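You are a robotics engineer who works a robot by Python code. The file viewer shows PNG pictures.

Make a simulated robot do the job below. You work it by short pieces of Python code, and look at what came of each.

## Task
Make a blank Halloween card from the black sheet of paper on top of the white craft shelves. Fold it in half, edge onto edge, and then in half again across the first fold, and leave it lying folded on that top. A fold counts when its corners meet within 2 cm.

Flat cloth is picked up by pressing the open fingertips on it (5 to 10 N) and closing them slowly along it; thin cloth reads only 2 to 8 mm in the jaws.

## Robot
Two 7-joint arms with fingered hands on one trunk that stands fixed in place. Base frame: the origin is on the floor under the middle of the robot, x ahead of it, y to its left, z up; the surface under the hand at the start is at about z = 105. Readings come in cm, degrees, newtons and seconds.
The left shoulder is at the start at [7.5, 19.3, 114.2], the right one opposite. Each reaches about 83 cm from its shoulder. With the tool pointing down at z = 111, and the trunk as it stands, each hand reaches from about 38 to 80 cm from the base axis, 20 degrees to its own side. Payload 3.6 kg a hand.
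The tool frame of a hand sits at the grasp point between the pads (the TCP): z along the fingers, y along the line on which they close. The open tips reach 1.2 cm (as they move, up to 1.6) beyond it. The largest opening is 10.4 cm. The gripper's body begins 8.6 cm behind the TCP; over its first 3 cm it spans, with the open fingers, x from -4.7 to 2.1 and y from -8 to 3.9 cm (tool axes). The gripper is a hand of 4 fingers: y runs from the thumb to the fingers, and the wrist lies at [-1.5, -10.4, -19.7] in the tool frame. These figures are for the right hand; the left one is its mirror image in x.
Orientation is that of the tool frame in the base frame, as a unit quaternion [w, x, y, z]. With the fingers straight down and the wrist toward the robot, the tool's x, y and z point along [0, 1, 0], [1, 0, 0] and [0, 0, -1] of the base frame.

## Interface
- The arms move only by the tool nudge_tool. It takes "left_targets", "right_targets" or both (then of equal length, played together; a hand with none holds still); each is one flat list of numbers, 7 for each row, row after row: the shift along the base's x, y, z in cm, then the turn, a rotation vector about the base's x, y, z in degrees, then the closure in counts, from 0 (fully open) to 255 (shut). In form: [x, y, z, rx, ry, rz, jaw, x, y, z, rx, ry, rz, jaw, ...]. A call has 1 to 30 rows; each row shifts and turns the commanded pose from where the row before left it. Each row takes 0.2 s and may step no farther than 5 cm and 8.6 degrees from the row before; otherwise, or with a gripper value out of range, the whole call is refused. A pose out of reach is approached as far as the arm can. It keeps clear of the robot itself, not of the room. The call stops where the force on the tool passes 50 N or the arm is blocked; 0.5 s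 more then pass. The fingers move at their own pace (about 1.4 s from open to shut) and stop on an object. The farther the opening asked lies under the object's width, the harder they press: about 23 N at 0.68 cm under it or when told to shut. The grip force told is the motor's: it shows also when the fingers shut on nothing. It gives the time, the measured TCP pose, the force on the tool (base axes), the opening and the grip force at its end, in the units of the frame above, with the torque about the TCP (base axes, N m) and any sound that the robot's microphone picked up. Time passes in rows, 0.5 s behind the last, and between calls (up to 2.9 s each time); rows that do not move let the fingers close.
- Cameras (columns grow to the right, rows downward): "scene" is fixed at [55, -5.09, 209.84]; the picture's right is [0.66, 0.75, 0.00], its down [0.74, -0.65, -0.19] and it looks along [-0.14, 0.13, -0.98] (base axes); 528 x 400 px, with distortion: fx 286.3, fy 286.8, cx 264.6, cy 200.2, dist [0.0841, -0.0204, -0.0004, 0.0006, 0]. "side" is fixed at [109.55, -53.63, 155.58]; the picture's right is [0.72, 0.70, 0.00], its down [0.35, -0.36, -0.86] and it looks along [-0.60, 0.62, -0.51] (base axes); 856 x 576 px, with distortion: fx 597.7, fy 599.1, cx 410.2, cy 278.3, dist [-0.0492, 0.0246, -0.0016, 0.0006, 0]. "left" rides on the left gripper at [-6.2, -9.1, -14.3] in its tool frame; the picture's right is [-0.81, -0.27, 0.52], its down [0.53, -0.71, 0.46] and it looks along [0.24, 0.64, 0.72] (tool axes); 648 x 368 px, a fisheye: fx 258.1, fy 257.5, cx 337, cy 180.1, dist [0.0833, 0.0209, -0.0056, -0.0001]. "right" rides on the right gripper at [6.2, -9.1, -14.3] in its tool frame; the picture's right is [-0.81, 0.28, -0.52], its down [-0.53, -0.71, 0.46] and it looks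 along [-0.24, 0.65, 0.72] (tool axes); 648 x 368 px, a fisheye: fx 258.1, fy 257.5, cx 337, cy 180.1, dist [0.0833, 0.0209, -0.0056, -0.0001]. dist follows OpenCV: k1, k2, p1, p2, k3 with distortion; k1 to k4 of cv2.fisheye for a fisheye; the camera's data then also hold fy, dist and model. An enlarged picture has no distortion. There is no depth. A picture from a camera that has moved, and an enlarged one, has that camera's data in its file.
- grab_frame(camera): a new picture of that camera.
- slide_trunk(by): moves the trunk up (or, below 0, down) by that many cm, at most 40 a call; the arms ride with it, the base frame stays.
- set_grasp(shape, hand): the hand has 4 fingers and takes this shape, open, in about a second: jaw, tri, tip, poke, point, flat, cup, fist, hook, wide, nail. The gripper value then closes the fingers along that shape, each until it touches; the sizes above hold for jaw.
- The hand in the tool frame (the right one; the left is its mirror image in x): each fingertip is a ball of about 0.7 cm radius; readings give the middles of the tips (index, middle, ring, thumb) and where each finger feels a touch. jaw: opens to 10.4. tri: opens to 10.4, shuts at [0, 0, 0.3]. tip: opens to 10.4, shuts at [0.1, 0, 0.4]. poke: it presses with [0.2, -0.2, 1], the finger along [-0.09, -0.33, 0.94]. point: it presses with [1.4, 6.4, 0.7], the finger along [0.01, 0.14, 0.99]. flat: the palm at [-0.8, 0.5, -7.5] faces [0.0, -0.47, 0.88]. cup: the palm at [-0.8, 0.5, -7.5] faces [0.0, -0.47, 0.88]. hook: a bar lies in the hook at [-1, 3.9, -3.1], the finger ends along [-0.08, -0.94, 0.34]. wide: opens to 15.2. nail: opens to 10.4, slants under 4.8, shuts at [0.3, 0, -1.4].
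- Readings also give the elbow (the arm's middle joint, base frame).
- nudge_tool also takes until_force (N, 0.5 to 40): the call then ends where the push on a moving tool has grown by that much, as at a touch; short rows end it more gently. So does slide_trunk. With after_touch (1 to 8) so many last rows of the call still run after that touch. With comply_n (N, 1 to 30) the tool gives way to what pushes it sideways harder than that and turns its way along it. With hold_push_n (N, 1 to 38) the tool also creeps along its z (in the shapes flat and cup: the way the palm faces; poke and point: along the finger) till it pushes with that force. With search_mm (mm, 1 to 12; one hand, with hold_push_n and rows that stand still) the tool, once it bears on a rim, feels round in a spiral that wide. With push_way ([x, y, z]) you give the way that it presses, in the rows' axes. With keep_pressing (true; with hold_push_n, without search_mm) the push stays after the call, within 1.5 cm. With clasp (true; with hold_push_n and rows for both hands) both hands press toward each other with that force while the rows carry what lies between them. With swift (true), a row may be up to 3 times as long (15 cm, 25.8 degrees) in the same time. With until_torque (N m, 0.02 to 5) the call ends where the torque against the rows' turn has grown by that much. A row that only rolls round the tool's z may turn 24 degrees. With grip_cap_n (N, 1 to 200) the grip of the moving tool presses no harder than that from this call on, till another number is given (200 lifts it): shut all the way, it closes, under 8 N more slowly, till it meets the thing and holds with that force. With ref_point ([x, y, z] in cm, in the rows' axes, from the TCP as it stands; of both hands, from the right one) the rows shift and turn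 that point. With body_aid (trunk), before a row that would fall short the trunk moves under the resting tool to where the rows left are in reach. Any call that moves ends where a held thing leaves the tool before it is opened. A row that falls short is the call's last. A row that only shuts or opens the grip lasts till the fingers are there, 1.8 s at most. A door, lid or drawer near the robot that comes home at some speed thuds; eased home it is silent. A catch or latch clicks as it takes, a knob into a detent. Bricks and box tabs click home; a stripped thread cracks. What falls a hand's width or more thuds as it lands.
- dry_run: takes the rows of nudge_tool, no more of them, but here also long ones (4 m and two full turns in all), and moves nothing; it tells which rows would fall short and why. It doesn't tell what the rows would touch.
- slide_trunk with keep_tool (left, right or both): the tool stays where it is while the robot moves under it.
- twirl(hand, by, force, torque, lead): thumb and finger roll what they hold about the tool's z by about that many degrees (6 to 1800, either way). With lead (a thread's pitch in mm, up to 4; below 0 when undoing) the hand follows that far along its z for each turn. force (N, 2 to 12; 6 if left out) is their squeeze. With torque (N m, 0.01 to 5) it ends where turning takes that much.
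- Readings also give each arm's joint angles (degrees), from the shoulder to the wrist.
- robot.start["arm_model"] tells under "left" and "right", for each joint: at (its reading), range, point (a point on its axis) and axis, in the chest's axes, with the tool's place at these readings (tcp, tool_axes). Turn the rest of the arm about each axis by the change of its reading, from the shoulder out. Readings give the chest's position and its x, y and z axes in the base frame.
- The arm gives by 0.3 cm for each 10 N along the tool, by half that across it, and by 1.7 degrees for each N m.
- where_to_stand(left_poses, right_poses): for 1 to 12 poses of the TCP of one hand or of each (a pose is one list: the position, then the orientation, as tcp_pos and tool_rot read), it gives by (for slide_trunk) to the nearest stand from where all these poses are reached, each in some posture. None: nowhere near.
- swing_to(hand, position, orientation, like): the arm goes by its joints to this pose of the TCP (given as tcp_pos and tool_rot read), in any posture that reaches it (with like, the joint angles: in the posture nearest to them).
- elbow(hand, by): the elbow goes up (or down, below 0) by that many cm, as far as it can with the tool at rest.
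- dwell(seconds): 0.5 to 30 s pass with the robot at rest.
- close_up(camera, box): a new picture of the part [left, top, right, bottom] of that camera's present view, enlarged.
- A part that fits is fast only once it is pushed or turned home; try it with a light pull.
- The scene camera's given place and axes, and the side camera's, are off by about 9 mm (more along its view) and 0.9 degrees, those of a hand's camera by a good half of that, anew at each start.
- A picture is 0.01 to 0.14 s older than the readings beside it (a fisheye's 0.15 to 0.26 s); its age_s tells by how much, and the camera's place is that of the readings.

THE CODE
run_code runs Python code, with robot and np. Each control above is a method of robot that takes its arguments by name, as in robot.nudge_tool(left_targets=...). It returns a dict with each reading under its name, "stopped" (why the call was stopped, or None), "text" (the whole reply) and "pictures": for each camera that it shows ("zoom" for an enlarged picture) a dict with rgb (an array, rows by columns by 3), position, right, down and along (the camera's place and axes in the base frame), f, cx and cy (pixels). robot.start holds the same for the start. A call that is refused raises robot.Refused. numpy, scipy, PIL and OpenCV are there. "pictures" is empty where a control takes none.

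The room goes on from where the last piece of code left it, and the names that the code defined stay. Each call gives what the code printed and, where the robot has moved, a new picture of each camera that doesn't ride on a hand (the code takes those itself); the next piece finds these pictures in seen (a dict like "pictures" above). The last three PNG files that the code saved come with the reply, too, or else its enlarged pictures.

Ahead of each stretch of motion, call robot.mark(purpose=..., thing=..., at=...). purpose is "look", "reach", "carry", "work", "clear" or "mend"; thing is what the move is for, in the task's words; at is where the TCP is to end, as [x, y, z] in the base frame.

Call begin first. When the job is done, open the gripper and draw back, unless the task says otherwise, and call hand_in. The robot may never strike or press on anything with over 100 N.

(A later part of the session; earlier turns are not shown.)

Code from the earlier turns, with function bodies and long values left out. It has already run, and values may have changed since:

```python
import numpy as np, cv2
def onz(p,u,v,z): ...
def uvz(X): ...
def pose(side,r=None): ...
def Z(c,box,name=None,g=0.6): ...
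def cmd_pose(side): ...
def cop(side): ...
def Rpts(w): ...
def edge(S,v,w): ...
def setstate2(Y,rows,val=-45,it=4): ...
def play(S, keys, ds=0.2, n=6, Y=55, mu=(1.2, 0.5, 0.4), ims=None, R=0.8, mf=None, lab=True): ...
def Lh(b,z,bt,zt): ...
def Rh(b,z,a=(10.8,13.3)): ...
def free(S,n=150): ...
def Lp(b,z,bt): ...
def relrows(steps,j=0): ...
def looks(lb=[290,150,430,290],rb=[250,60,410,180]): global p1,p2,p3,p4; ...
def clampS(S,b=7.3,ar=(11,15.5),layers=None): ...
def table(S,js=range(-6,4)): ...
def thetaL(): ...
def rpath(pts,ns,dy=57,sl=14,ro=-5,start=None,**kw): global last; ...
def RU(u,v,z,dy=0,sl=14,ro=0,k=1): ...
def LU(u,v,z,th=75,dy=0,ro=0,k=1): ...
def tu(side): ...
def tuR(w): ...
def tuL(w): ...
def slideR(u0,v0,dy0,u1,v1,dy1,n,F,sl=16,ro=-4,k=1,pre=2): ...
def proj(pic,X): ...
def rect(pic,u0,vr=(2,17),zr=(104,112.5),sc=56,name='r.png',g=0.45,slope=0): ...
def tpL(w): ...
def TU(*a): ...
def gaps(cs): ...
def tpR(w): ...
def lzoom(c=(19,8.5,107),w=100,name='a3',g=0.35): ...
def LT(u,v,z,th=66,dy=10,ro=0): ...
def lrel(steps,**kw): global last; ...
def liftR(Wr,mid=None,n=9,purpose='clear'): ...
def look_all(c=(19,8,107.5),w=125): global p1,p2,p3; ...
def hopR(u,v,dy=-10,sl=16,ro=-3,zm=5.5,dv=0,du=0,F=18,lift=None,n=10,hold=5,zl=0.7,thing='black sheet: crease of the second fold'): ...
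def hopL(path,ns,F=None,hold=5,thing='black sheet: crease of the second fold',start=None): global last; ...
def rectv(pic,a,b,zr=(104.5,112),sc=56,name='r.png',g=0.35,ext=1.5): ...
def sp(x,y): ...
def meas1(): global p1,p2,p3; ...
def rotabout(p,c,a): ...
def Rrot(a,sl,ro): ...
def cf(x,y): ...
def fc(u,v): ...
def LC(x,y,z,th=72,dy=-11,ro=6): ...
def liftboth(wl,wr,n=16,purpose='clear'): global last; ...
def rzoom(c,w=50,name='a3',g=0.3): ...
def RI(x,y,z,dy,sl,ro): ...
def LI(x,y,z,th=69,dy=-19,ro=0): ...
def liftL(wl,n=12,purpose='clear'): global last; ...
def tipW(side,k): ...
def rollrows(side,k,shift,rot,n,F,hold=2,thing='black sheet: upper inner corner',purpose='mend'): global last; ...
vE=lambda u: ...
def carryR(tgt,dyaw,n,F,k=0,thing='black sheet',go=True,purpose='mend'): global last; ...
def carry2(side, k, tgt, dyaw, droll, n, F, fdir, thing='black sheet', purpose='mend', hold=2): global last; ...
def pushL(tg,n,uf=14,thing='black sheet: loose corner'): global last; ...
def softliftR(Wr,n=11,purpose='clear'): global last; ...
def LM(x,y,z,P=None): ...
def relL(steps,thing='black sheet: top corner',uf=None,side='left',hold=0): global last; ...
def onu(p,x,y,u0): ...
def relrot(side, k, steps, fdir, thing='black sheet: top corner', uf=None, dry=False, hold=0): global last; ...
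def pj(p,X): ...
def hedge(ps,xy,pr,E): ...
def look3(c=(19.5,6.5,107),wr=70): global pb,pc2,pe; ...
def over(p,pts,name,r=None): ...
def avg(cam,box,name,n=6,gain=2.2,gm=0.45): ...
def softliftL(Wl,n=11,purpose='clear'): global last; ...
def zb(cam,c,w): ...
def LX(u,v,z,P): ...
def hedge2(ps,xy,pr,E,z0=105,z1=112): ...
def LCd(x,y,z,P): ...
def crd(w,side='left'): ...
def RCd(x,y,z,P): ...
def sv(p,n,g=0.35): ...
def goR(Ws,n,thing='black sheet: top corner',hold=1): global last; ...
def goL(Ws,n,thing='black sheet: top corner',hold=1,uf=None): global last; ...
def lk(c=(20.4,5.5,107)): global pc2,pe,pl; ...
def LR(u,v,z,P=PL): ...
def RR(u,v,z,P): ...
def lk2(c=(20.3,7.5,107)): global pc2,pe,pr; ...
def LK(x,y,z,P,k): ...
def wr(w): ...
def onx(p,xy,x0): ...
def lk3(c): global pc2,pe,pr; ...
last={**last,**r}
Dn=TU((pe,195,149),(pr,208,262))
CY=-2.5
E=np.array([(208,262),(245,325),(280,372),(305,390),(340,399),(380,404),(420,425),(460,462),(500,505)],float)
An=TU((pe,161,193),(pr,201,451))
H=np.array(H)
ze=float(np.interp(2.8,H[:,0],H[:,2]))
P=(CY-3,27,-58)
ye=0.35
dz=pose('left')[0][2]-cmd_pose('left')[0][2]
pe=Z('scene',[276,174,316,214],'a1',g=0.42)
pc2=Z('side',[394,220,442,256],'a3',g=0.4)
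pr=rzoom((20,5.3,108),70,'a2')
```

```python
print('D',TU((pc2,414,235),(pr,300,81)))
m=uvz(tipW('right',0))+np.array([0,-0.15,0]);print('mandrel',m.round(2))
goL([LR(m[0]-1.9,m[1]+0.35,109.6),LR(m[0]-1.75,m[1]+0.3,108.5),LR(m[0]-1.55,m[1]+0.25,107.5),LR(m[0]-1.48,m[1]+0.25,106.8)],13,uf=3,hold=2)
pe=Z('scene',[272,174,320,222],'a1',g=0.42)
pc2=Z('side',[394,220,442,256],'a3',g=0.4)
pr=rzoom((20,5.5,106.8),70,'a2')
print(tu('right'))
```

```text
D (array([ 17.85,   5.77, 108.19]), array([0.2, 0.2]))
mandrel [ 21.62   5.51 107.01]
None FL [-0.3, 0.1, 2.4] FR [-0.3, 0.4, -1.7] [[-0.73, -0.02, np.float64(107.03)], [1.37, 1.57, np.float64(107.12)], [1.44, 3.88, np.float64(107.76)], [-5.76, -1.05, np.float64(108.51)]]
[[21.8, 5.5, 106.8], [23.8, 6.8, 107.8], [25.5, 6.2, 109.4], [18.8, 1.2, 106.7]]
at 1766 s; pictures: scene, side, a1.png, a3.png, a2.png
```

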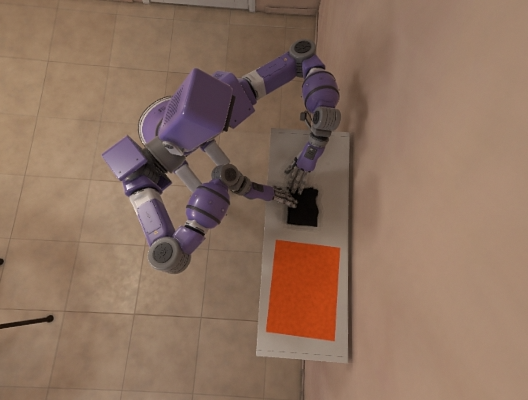

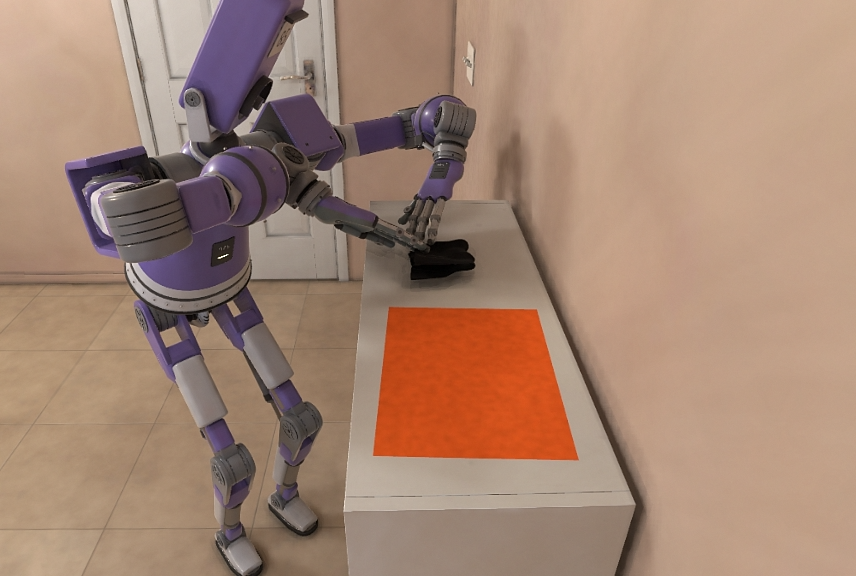

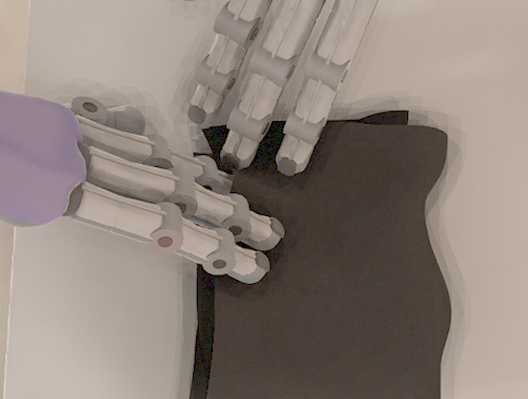

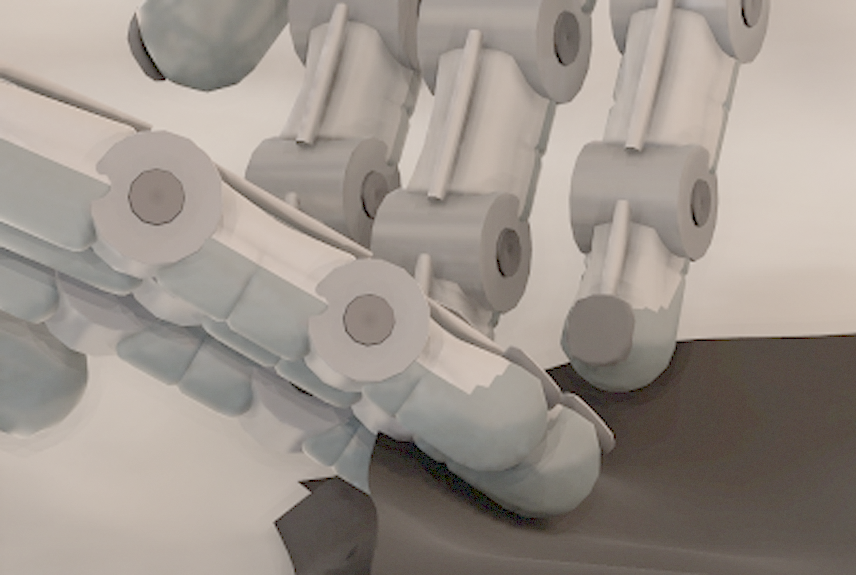

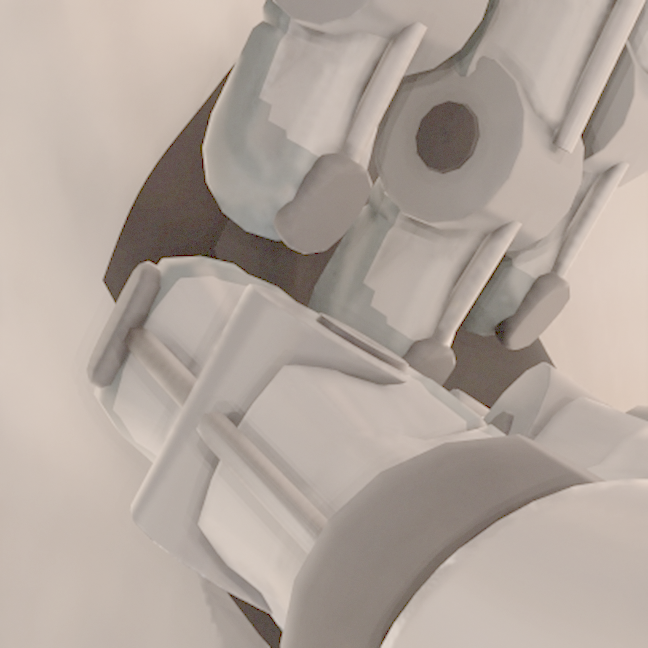

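```python
goL([LR(m[0]-1.45,m[1]+0.25,106.4)],3,uf=3,hold=1)
goL([LR(m[0]-2.2,m[1]+0.3,106.9),LR(m[0]-3.2,m[1]+0.8,108.3),LR(m[0]-3.8,m[1]+2.0,109.6)],9,hold=1)
pe=Z('scene',[276,174,316,214],'a1',g=0.42)
pc2=Z('side',[394,220,442,256],'a3',g=0.4)
pr=rzoom((20,5.5,107.0),70,'a2')
print(tu('right'))
```

```text
None FL [-0.7, -0.2, 0.9] FR [0.5, -0.1, -1.5] [[-0.53, -0.04, np.float64(106.56)], [1.35, 1.71, np.float64(106.38)], [1.66, 3.84, np.float64(107.33)], [-5.58, -1.04, np.float64(108.02)]]
None FL [0.6, 0.2, 1.4] FR [0.2, -0.7, 0.1] [[-3.08, 1.5, np.float64(109.59)], [-1.14, 2.97, np.float64(109.62)], [-0.87, 5.38, np.float64(110.33)], [-8.1, 0.49, np.float64(111.1)]]
[[21.8, 5.6, 106.9], [23.7, 6.9, 107.8], [25.4, 6.2, 109.5], [18.7, 1.2, 106.7]]
at 1771 s; pictures: scene, side, a1.png, a3.png, a2.png
```

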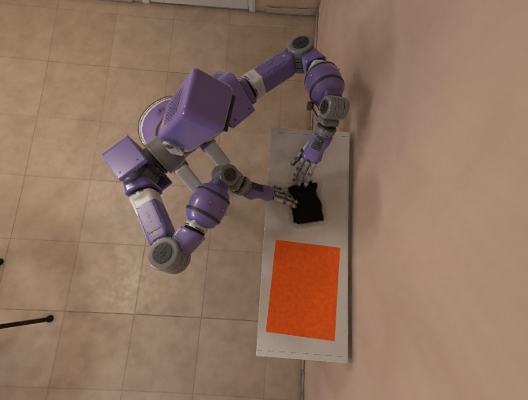

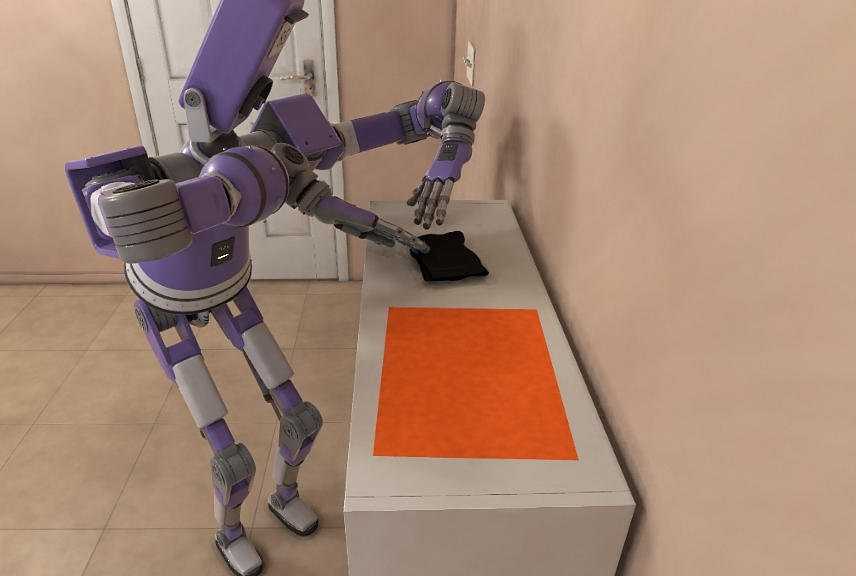

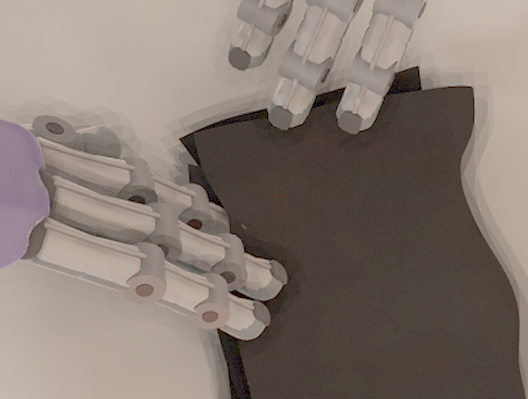

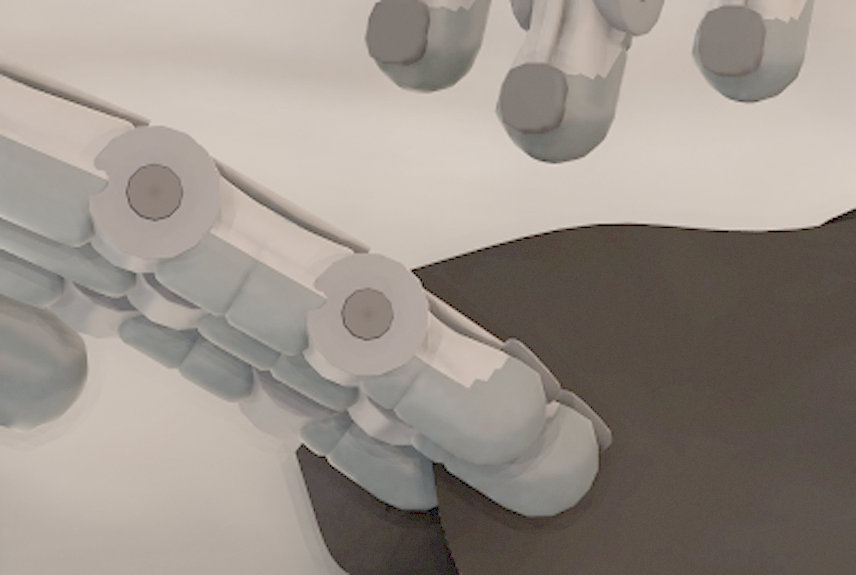

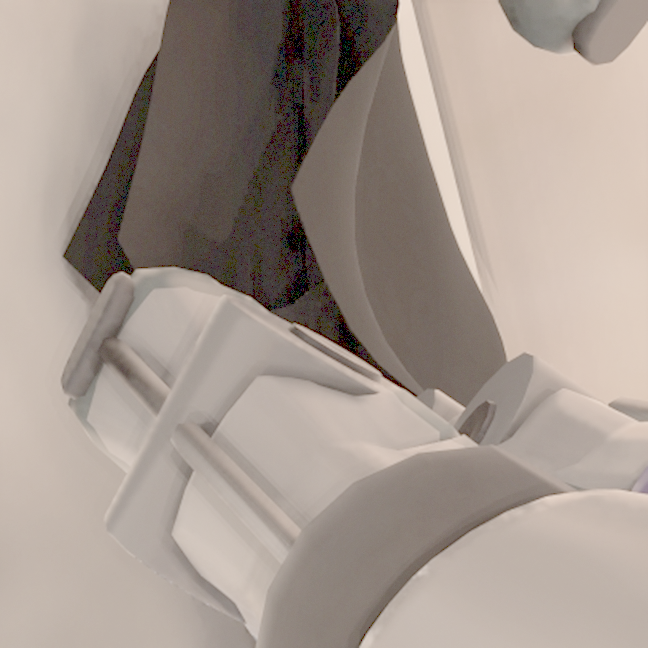

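```python
Dn=TU((pe,193,134),(pr,292,188));print('D',Dn,'B',TU((pe,179,138),(pr,119,240)))
E=np.array([(292,188),(315,255),(340,315),(375,360),(420,395)],float)
for xy in [(199,160),(206,185),(215,205)]: print(hedge2(pe,xy,pr,E,105,110))
E=np.array([(412,269),(500,245),(570,229),(620,224),(700,227),(760,231),(820,226)],float)
for xy in [(215,127),(245,121),(275,116),(325,104)]: print('left',hedge2(pe,xy,pc2,E,105,110))
pe3=avg('scene',[286,184,306,204],'a1',n=3,gain=2.4)
```

```text
D (array([ 18.34,   4.3 , 107.43]), array([0.02, 0.02])) B (array([ 18.2 ,   3.89, 105.95]), array([0.02, 0.02]))
(array([ 19.33,   4.52, 107.46]), np.float64(0.8))
(array([ 20.32,   4.76, 107.82]), np.float64(0.2))
(array([ 21.04,   5.09, 107.76]), np.float64(47.0))
left (array([ 18.14,   5.07, 107.68]), np.float64(51.0))
left (array([ 17.88,   6.15, 107.66]), np.float64(0.2))
left (array([ 17.71,   7.22, 107.84]), np.float64(0.2))
left (array([ 17.18,   9.04, 107.68]), np.float64(0.2))
at 1771 s; pictures: a1.png
```

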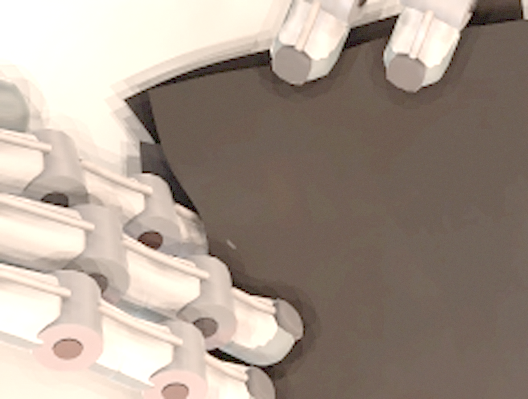

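```python
CO=np.array([18.34,4.3]);CY=14
print(fc(*uvz(tipW('right',0))[:2]))
goR([RR(21.75,5.55,106.25,(-4,24,-54))],7,hold=0)
PM=(78,CY-20,4)
ok=goL([LCd(0.9,4.9,109.0,(79,CY-26,0)),LCd(1.4,5.2,107.6,PM),LCd(1.5,5.2,105.9,PM)],10,thing='black sheet: hold the card',hold=0)
if ok:
    r=robot.nudge_tool(left_targets=[0]*7*5,hold_push_n=14,push_way=[0,0,-1],keep_pressing=True);last={**last,**r};print(tu('left'),fc(*uvz(cop('left'))[:2]))
pe=Z('scene',[276,174,316,214],'a1',g=0.42)
pc2=Z('side',[394,224,442,260],'a3',g=0.4)
pl=lzoom((20,4.8,106.8),70,'a2')
print(tu('right'))
```

```text
[3.63 0.41]
None FR [0.9, 0.1, 1.0] FL [-0.2, -0.4, -0.7] [[3.72, 0.55, np.float64(106.32)], [5.53, 1.82, np.float64(107.48)], [6.71, 1.33, np.float64(109.61)], [0.33, -3.58, np.float64(106.08)]]
None FL [0.3, 0.2, 1.6] FR [0.3, 0.4, 0.4] [[-0.36, 3.66, np.float64(106.46)], [1.44, 5.36, np.float64(106.14)], [1.34, 7.84, np.float64(106.1)], [-5.35, 2.51, np.float64(108.02)]]
[[17.0, 8.0, 105.7], [18.5, 10.1, 105.7], [17.8, 12.3, 105.7], [12.4, 5.6, 107.1]] [2.24 6.6 ]
[[21.8, 5.7, 106.4], [23.3, 7.4, 107.5], [24.6, 7.2, 109.6], [19.5, 0.9, 106.1]]
at 1777 s; pictures: scene, side, a1.png, a3.png, a2.png
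```

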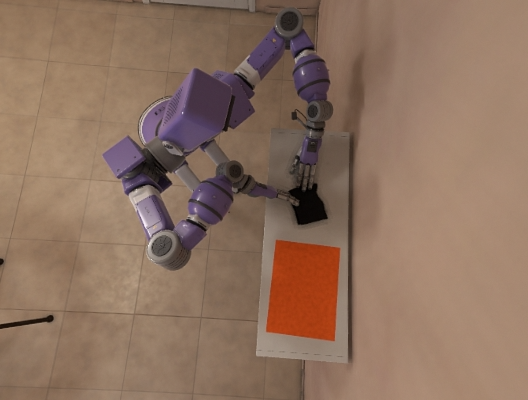

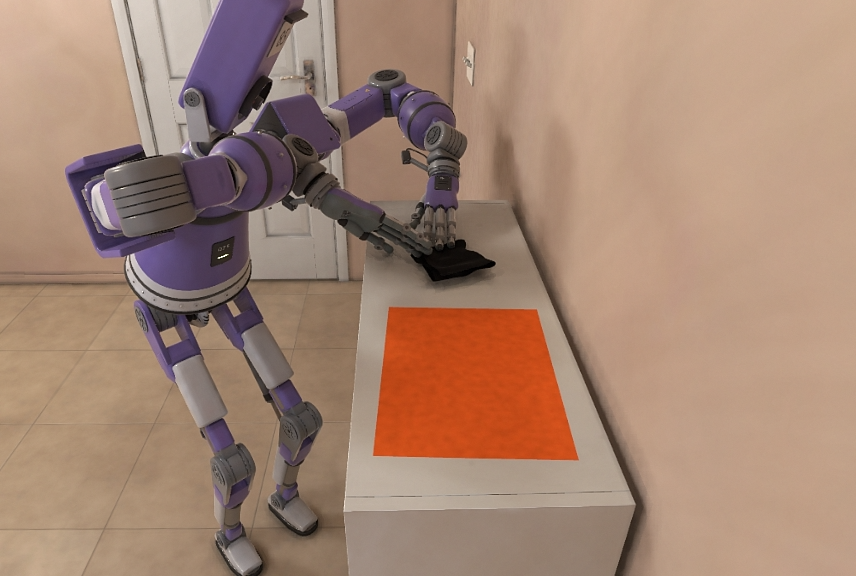

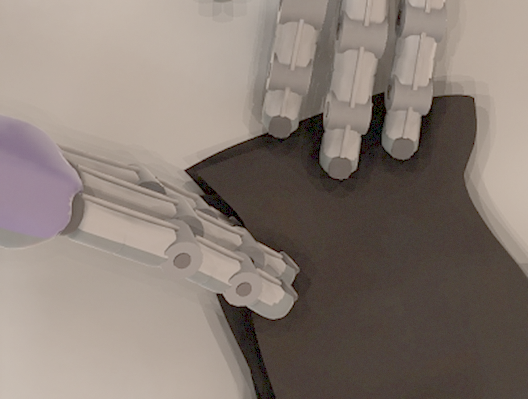

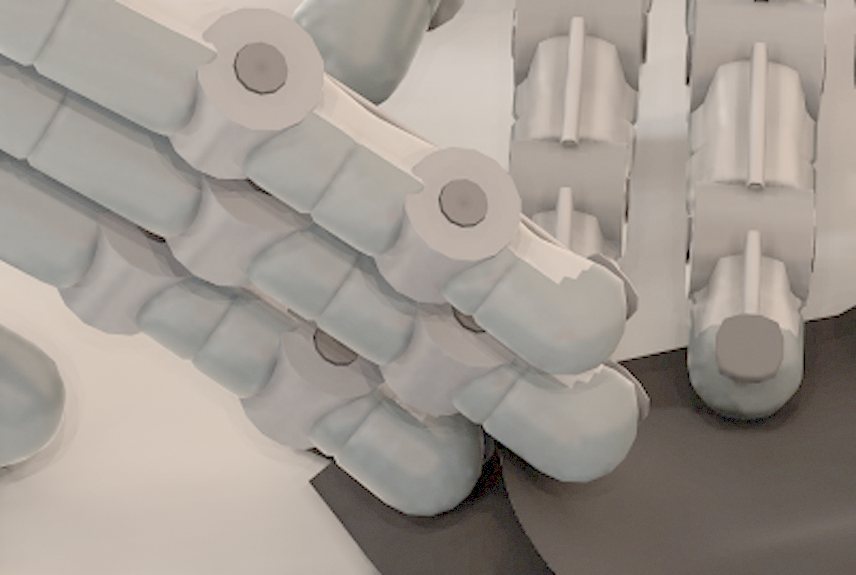

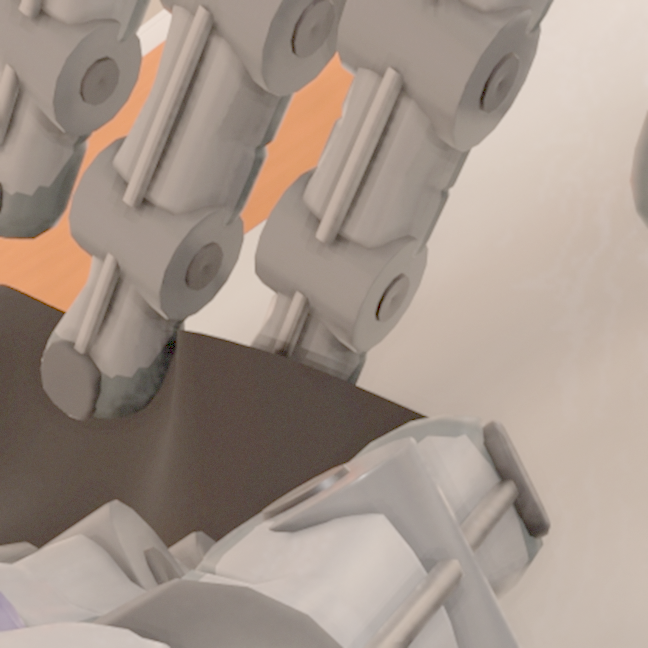

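```python
CO=uvz(onz(pe,191,172,105.9))[:2];CY=22
c0=fc(*(uvz(tipW('right',0))[:2]+np.array([0,-0.15])));print(CO,c0)
P1=(4,25,-56);P2=(CY-7,25,-56)
print(crd(RCd(1.85,0.9,106.0,P2),'right'))
goR([RCd(c0[0]-0.35,c0[1]+0.45,106.02,P1),RCd(1.85,0.9,106.0,P2)],12,hold=2)
pe=Z('scene',[280,180,308,208],'a1',g=0.42)
pc2=Z('side',[394,224,442,260],'a3',g=0.4)
pl=lzoom((19.8,4.6,106.6),70,'a2')
print(tu('right'))
```

```text
[19.44  4.35] [2.68 0.21]
[[1.91, 1.04, 106.0], [3.52, 2.67, 107.25], [4.61, 2.48, 109.34], [-0.35, -3.79, 105.97]]
None FR [-0.5, 1.7, 2.8] FL [-0.1, -1.1, 14.3] [[1.98, 1.07, np.float64(106.07)], [3.64, 2.54, np.float64(107.34)], [4.65, 2.4, np.float64(109.43)], [-0.3, -3.87, np.float64(105.99)]]
[[20.9, 6.1, 106.1], [21.9, 8.1, 107.3], [22.8, 8.3, 109.4], [20.6, 0.7, 106.0]]
at 1780 s; pictures: scene, side, a1.png, a3.png, a2.png
```

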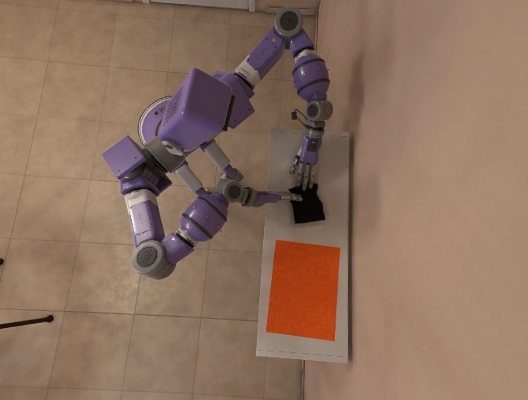

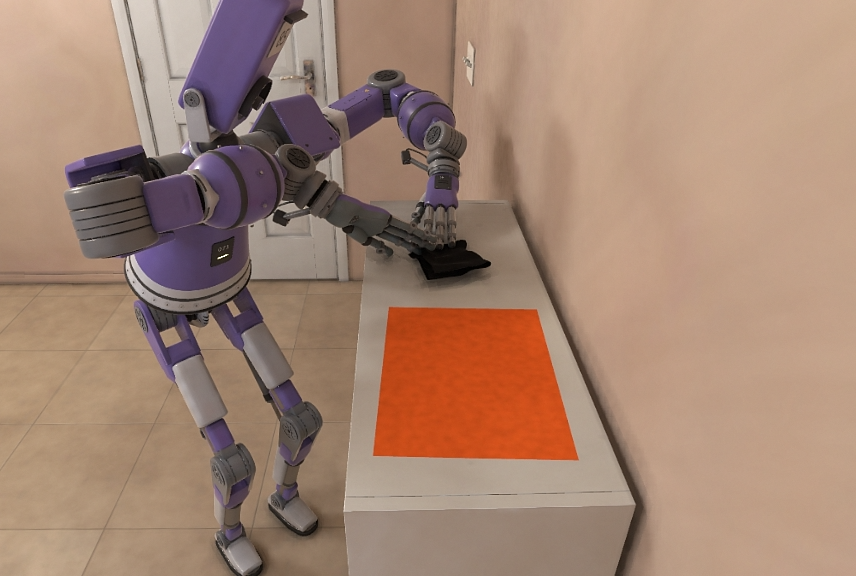

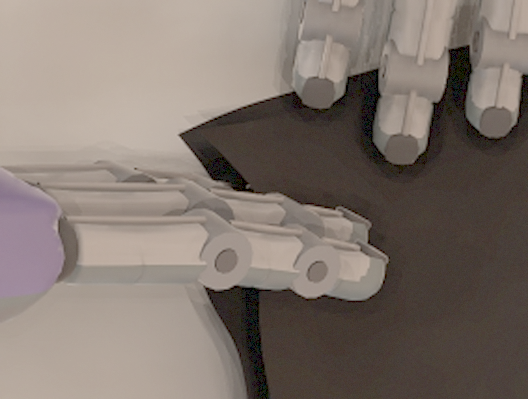

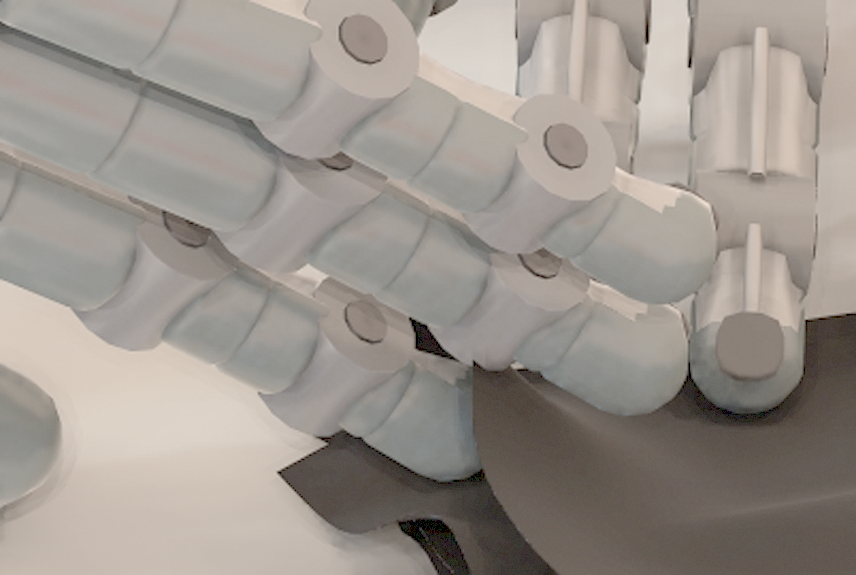

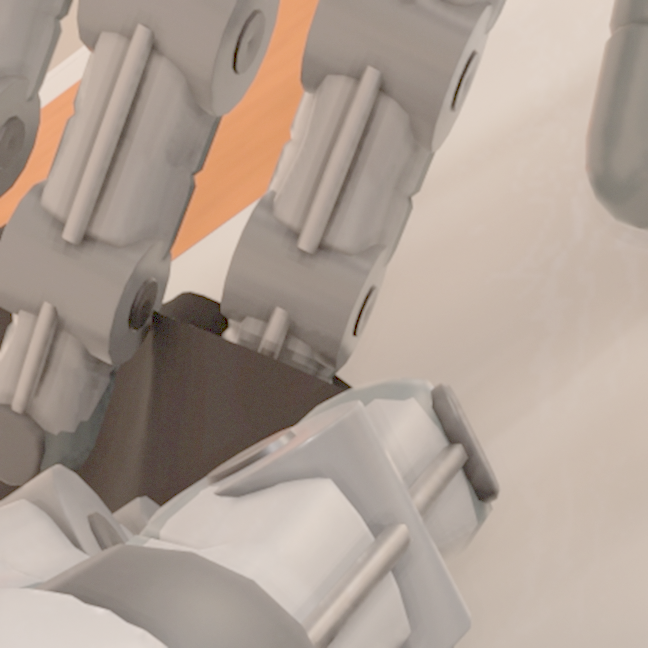

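```python
dz=pose('left')[0][2]-cmd_pose('left')[0][2]
relL([(0,0,max(dz,0)+0.4,3)],thing='black sheet: hold the card')
PL=(81,-12,-12)
goL([LR(18.2,9.7,107.6,(79,-8,0)),LR(17.6,8.0,110.0,(80,-10,-6)),LR(17.8,5.6,111.6,PL)],10,hold=0)
goR([RR(20.9,6.0,106.9,(14,20,-44)),RR(20.85,6.15,107.8,(14,16,-35)),RR(20.8,6.3,108.55,(14,14,-33))],11,hold=2)
pe=Z('scene',[276,172,316,212],'a1',g=0.42)
pc2=Z('side',[396,214,450,254],'a3',g=0.4)
pr=rzoom((19.5,5.5,108.3),75,'a2')
print(tu('right'), tu('left'))
```

```text
None FL [0.9, -1.0, 4.1] FR [-0.4, 0.1, 2.2] [[17.03802294429382, 7.821770161957166, 106.73527337238319], [18.06263444927963, 9.938843812416968, 105.7447833813285], [17.288350011979286, 12.214937877839533, 106.10028220763132]]
None FL [-0.8, -0.9, -0.2] FR [-0.7, -0.3, 3.3] [[-3.32, 0.69, np.float64(111.45)], [-1.3, 2.17, np.float64(111.1)], [-0.75, 4.09, np.float64(112.37)], [-8.51, 0.38, np.float64(112.68)]]
None FR [1.1, 0.2, -0.1] FL [0.3, 1.1, -0.3] [[2.02, 1.42, np.float64(108.47)], [4.27, 2.5, np.float64(109.43)], [5.85, 1.73, np.float64(110.94)], [-1.04, -2.89, np.float64(108.35)]]
[[20.8, 6.4, 108.5], [22.5, 8.3, 109.4], [24.2, 8.2, 110.9], [19.6, 1.3, 108.4]] [[16.1, 3.7, 111.5], [17.4, 5.9, 111.1], [17.2, 7.9, 112.4], [11.4, 1.5, 112.7]]
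at 1787 s; pictures: scene, side, a1.png, a3.png, a2.png
```

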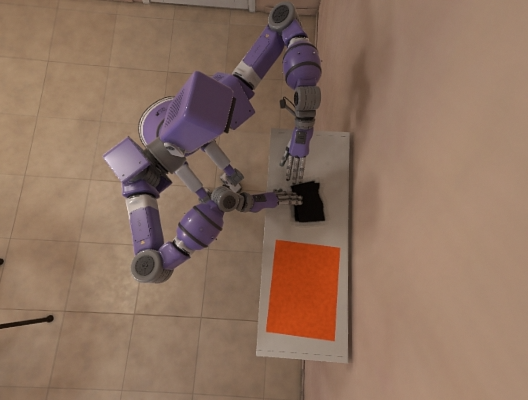

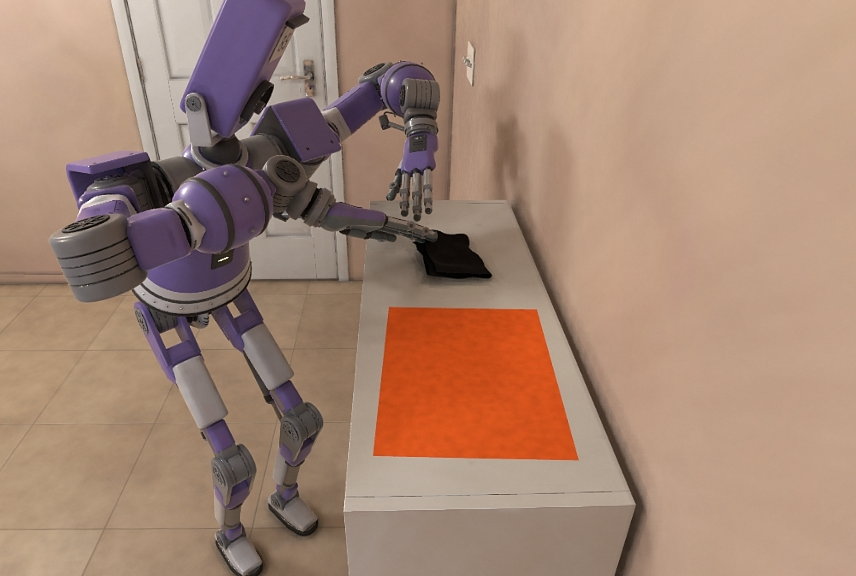

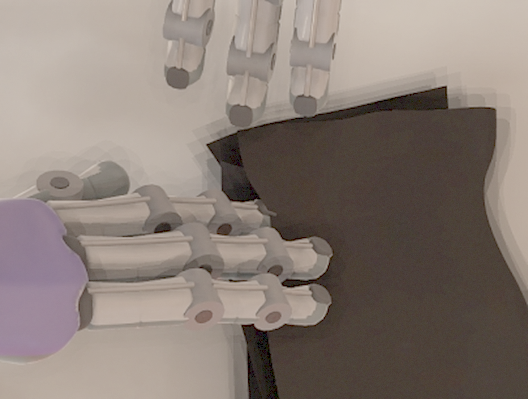

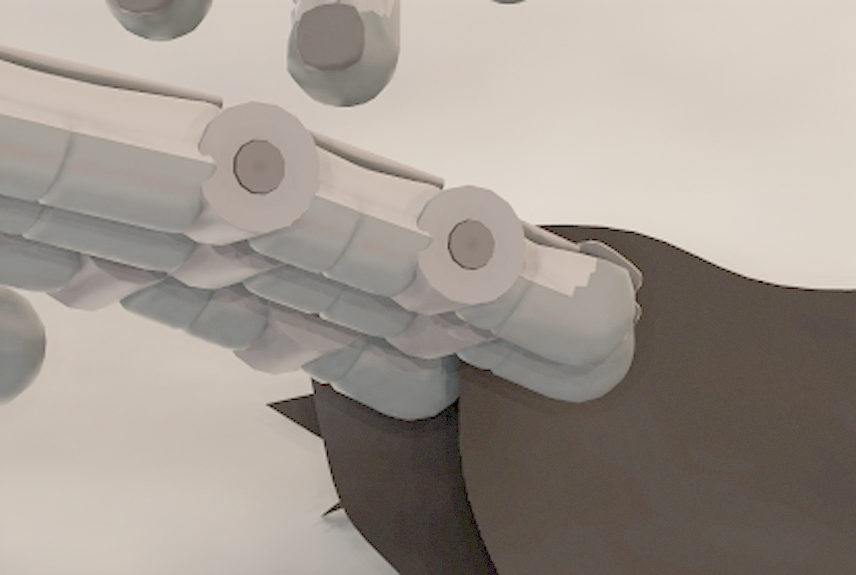

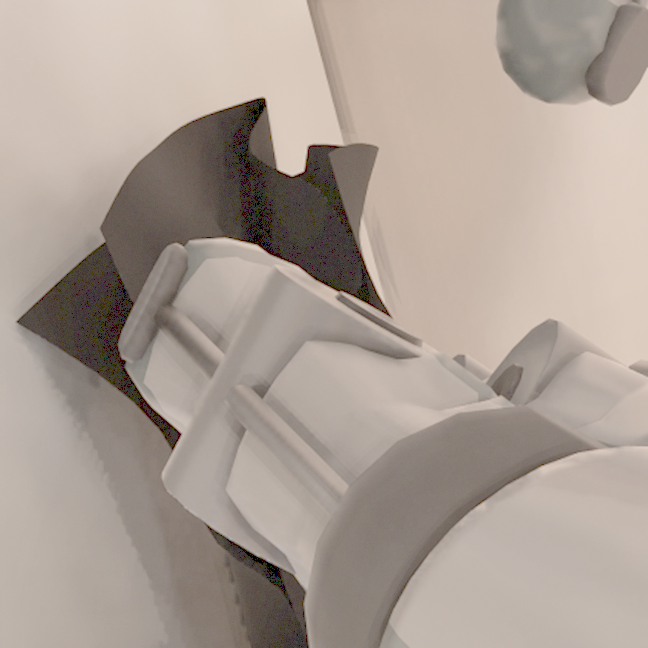

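```python
print('D',TU((pe,238,132),(pr,329,152)))
CY=9;a=np.radians(CY);ex=np.array([np.cos(a),np.sin(a)]);ey=np.array([-np.sin(a),np.cos(a)])
m=uvz(tipW('right',0))[:2]+np.array([0,-0.15])
st=uvz(onz(pe,486,180,105.9))[:2]+ey*0.85;print('stop',st)
def LI(q,z,P): return LU(q[0]-0.15,q[1]+0.2,z-105,*P,0)
PS=(79,-8,-13);print(tuL(LI(st,105.8,PS)),wr(LI(st,105.8,PS)))
def RQ(q,z,P): return RR(q[0],q[1],z,P)
P=(CY-4,20,-63)
q0=m-ey*0.6-ex*0.35
goR([RQ(m-ey*0.6-ex*0.1,108.3,(10,16,-44)),RQ(q0,107.5,(7,19,-58)),RQ(q0,106.72,P)],10,hold=0)
goL([LI(st+ey*0.2-ex*2.0,110.5,PS),LI(st+ey*0.45,107.6,PS),LI(st+ey*0.25,105.85,PS),LI(st-ey*0.15,105.8,PS)],16,thing='black sheet: stop behind the crease',hold=0)
pe0=Z('scene',[278,172,322,216],'a2',g=0.42)
goR([RQ(q0+ey*1.0,106.68,P),RQ(q0+ey*2.1,106.62,P)],9,hold=2)
pe=Z('scene',[278,172,322,216],'a1',g=0.42)
pc2=Z('side',[402,218,456,258],'a3',g=0.4)
print(tu('right'), tu('left'))
```

```text
D (array([ 17.8 ,   5.79, 108.85]), array([0.05, 0.05]))
stop [18.59 16.02]
[[18.4, 16.2, 105.8], [19.9, 18.4, 105.9], [19.2, 20.4, 106.7], [13.8, 13.7, 106.7]] [ -3.8  19.  119.9]
None FR [-0.1, -0.2, 0.4] FL [-0.4, -0.4, 0.3] [[1.39, 1.24, np.float64(106.81)], [2.66, 2.92, np.float64(108.45)], [3.43, 2.69, np.float64(110.63)], [-0.41, -3.7, np.float64(106.15)]]
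None FL [0.0, 0.8, 1.4] FR [0.2, -0.8, 0.8] [[0.81, 11.66, np.float64(105.68)], [2.4, 13.65, np.float64(105.62)], [2.24, 15.67, np.float64(106.67)], [-4.15, 9.89, np.float64(106.6)]]
None FR [-1.0, -1.0, 2.8] FL [-0.3, 1.1, 0.4] [[1.26, 3.4, np.float64(106.93)], [2.56, 4.95, np.float64(108.38)], [3.34, 4.73, np.float64(110.56)], [-0.61, -1.72, np.float64(106.1)]]
[[20.1, 7.9, 106.9], [21.2, 9.6, 108.4], [22.0, 9.5, 110.6], [19.1, 2.6, 106.1]] [[18.3, 16.0, 105.6], [19.9, 18.1, 105.9], [19.2, 20.2, 106.7], [13.8, 13.5, 106.6]]
at 1796 s; pictures: scene, side, a2.png, a1.png, a3.png
```

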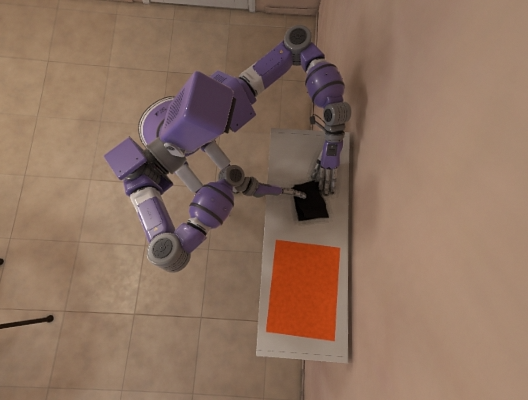

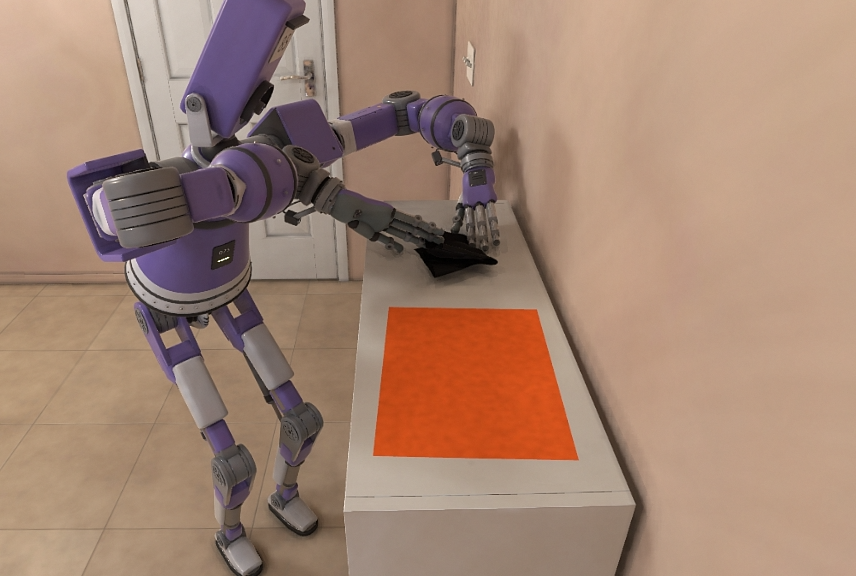

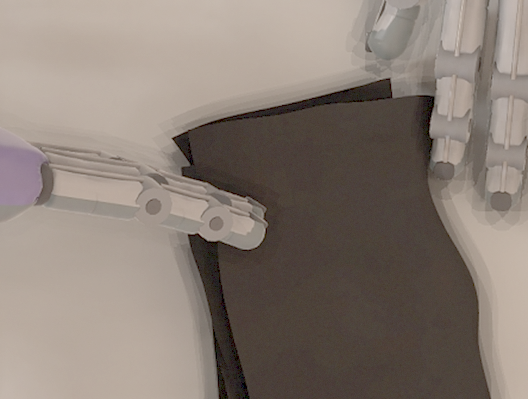

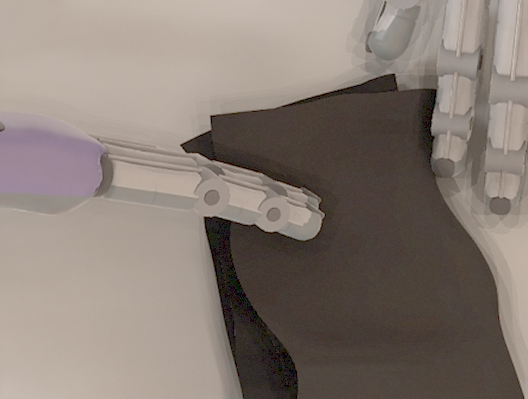

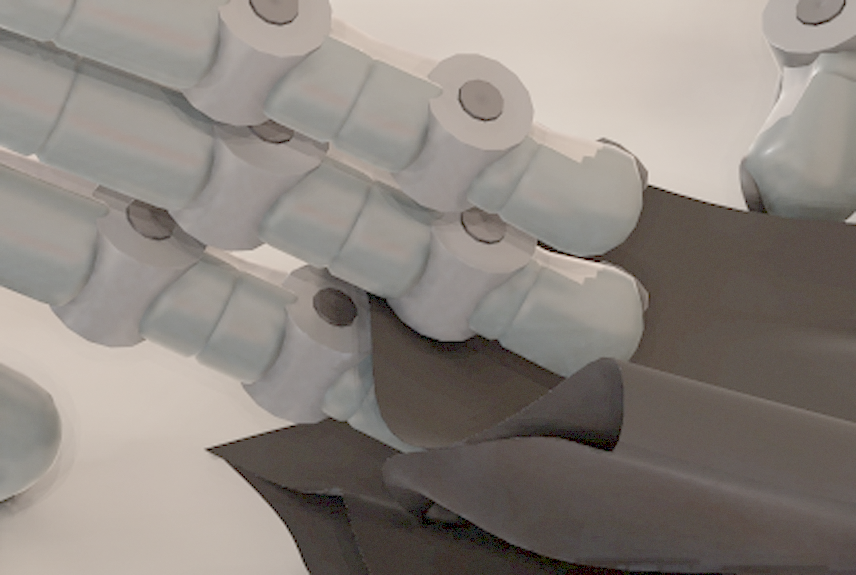

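```python
PL=(81,-14,-12)
goL([LI(st+ey*0.5,106.6,PS),LI(st+ey*0.3-ex*1.0,109.2,PS),LR(16.5,11.5,111.6,(80,-12,-12)),LR(16.6,7.2,112.0,PL)],14,hold=0)
m=uvz(tipW('right',0))[:2]+np.array([0,-0.15])
goR([RQ(m,107.4,(7,17,-48)),RQ(m+ey*0.1,108.4,(8,13,-33))],10,hold=2)
pe=Z('scene',[278,172,322,216],'a1',g=0.42)
pc2=Z('side',[402,212,482,272],'a3',g=0.4)
pr=rzoom((18.8,7.0,108.5),75,'a2')
print(tu('right'), tu('left'))
```

```text
None FL [-0.2, 0.3, 1.1] FR [-0.8, -1.1, 1.7] [[-4.25, 1.71, np.float64(111.95)], [-2.32, 3.36, np.float64(112.02)], [-2.41, 5.52, np.float64(112.88)], [-9.29, 0.34, np.float64(113.12)]]
None FR [-1.1, 0.3, -0.3] FL [-0.5, -0.2, 0.6] [[1.43, 3.28, np.float64(108.42)], [3.44, 4.59, np.float64(109.23)], [5.1, 3.98, np.float64(110.74)], [-1.18, -1.42, np.float64(107.88)]]
[[20.3, 7.8, 108.4], [22.1, 9.4, 109.2], [23.8, 9.1, 110.7], [18.5, 2.8, 107.9]] [[15.0, 5.4, 112.0], [16.6, 7.3, 112.0], [16.2, 9.4, 112.9], [10.2, 3.3, 113.1]]
at 1801 s; pictures: scene, side, a1.png, a3.png, a2.png
```

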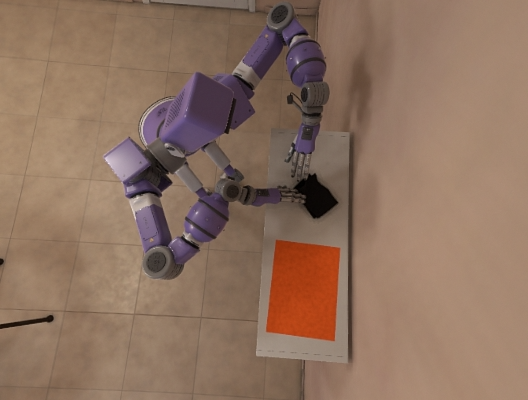

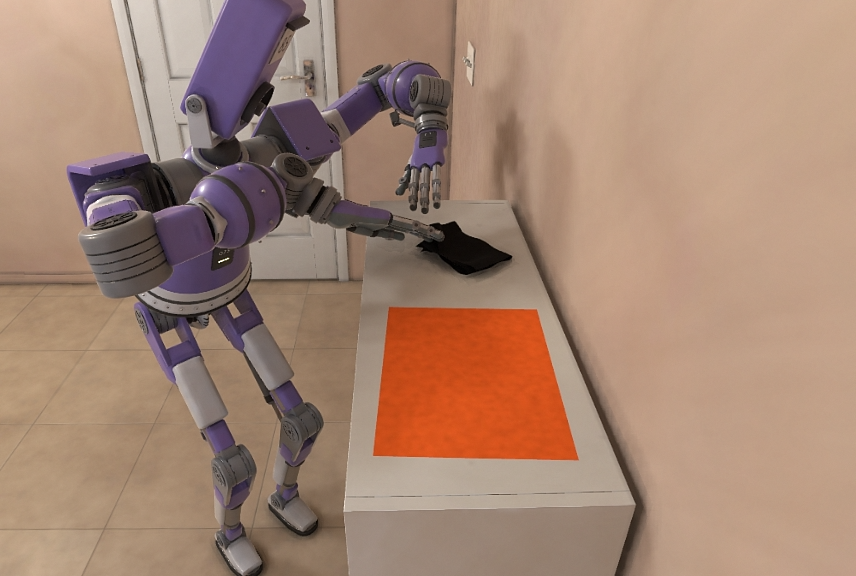

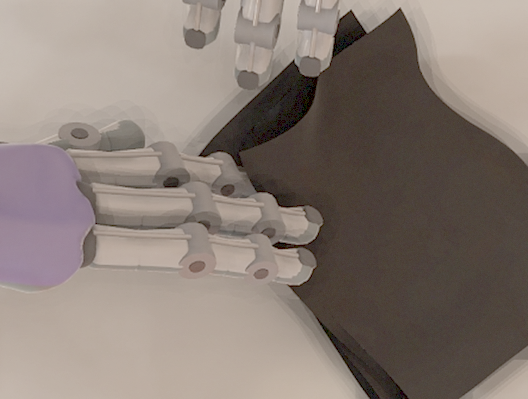

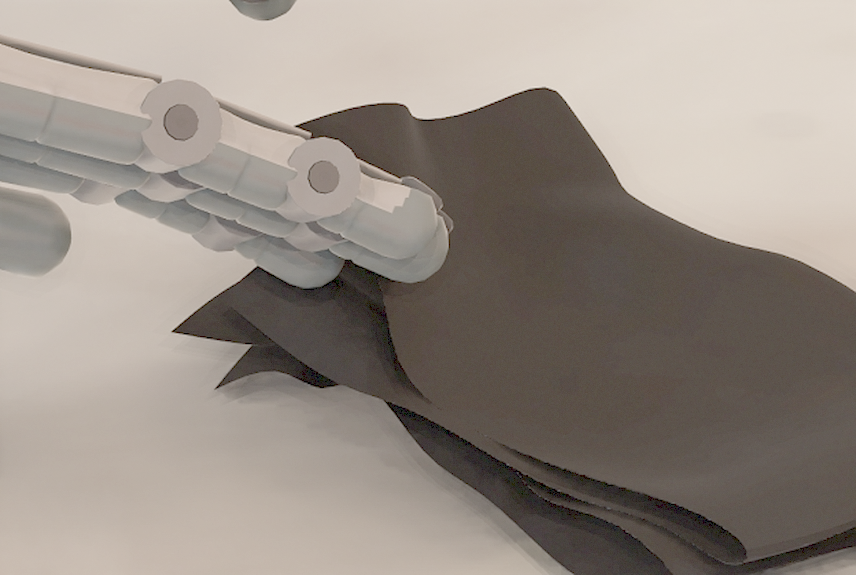

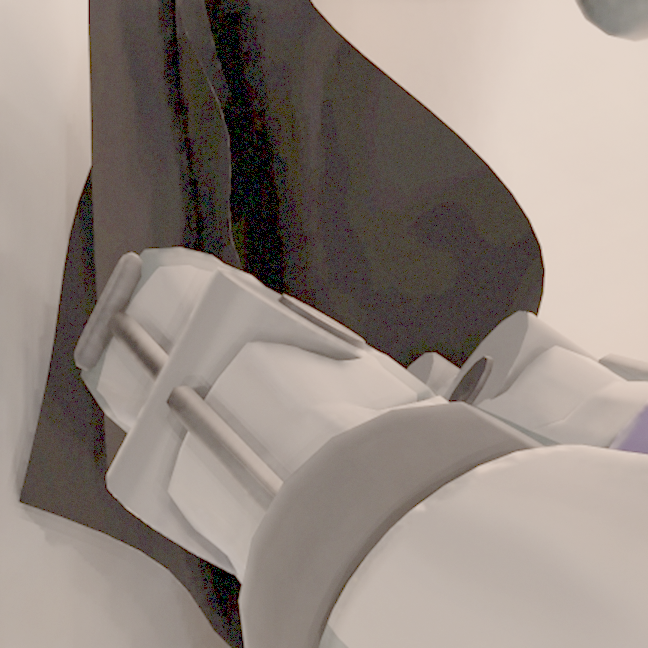

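```python
m=uvz(tipW('right',0))+np.array([0,-0.15,0]);print('mandrel',m.round(2))
E=np.array([(530,312),(543,280),(540,245),(520,200),(480,160),(430,110),(380,62),(330,20)],float)
Q=[hedge2(pe,xy,pr,E,107.5,112) for xy in [(258,147),(275,140),(290,130),(305,115)]];print(Q)
Q=np.array([q[0] for q in Q]);vv=m[1]+0.05
ue=float(np.clip(np.interp(vv,Q[:,1],Q[:,0]),18.8,20.0));ze=float(np.clip(Q[:,2].max(),109.8,111.0));print(ue,ze)
goL([LR(ue+0.2,vv,ze+1.1,PL),LR(ue-0.05,vv,ze+0.1,PL),LR(m[0]-1.5,vv,m[2]+1.15,PL),LR(m[0]-1.5,vv,m[2]+0.1,PL)],17,hold=0)
goL([LR(m[0]-1.42,vv,m[2]-0.65,PL)],4,uf=3,hold=2)
pr0=rzoom((19.3,7.0,108.3),75,'a3')
goL([LR(m[0]-2.3,vv,m[2]-0.35,PL),LR(m[0]-3.6,vv+0.3,m[2]+1.2,PL),LR(m[0]-5.0,vv+1.5,m[2]+3.0,PL)],10,hold=1)
pe=Z('scene',[278,168,326,216],'a1',g=0.42)
pr=rzoom((19.3,7.0,108.0),80,'a2')
print(tu('right'))
```

```text
mandrel [ 20.34   7.67 108.42]
[(array([ 19.26,   7.72, 110.52]), np.float64(6.1)), (array([ 19.01,   8.35, 110.68]), np.float64(0.0)), (array([ 18.61,   8.92, 110.74]), np.float64(0.8)), (array([ 17.94,   9.53, 110.5 ]), np.float64(0.7))]
19.26 110.74
None FL [-0.7, -0.2, 1.8] FR [0.3, 0.3, -0.2] [[-2.17, 1.99, np.float64(108.47)], [-0.28, 3.7, np.float64(108.52)], [-0.3, 5.79, np.float64(109.35)], [-7.21, 0.67, np.float64(109.67)]]
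None FL [-1.3, 0.9, 0.2] FR [-0.2, -0.4, 0.0] [[-2.05, 2.0, np.float64(107.79)], [-0.21, 3.55, np.float64(107.81)], [-0.17, 5.8, np.float64(108.67)], [-7.08, 0.68, np.float64(108.99)]]
None FL [-0.1, 0.1, 0.5] FR [0.4, 0.2, 0.8] [[-5.4, 3.99, np.float64(111.4)], [-3.53, 5.66, np.float64(111.51)], [-3.52, 7.78, np.float64(112.29)], [-10.44, 2.67, np.float64(112.6)]]
[[20.3, 7.8, 108.2], [22.1, 9.4, 109.2], [23.9, 9.1, 110.8], [18.5, 2.8, 107.9]]
at 1811 s; pictures: scene, side, a3.png, a1.png, a2.png
```

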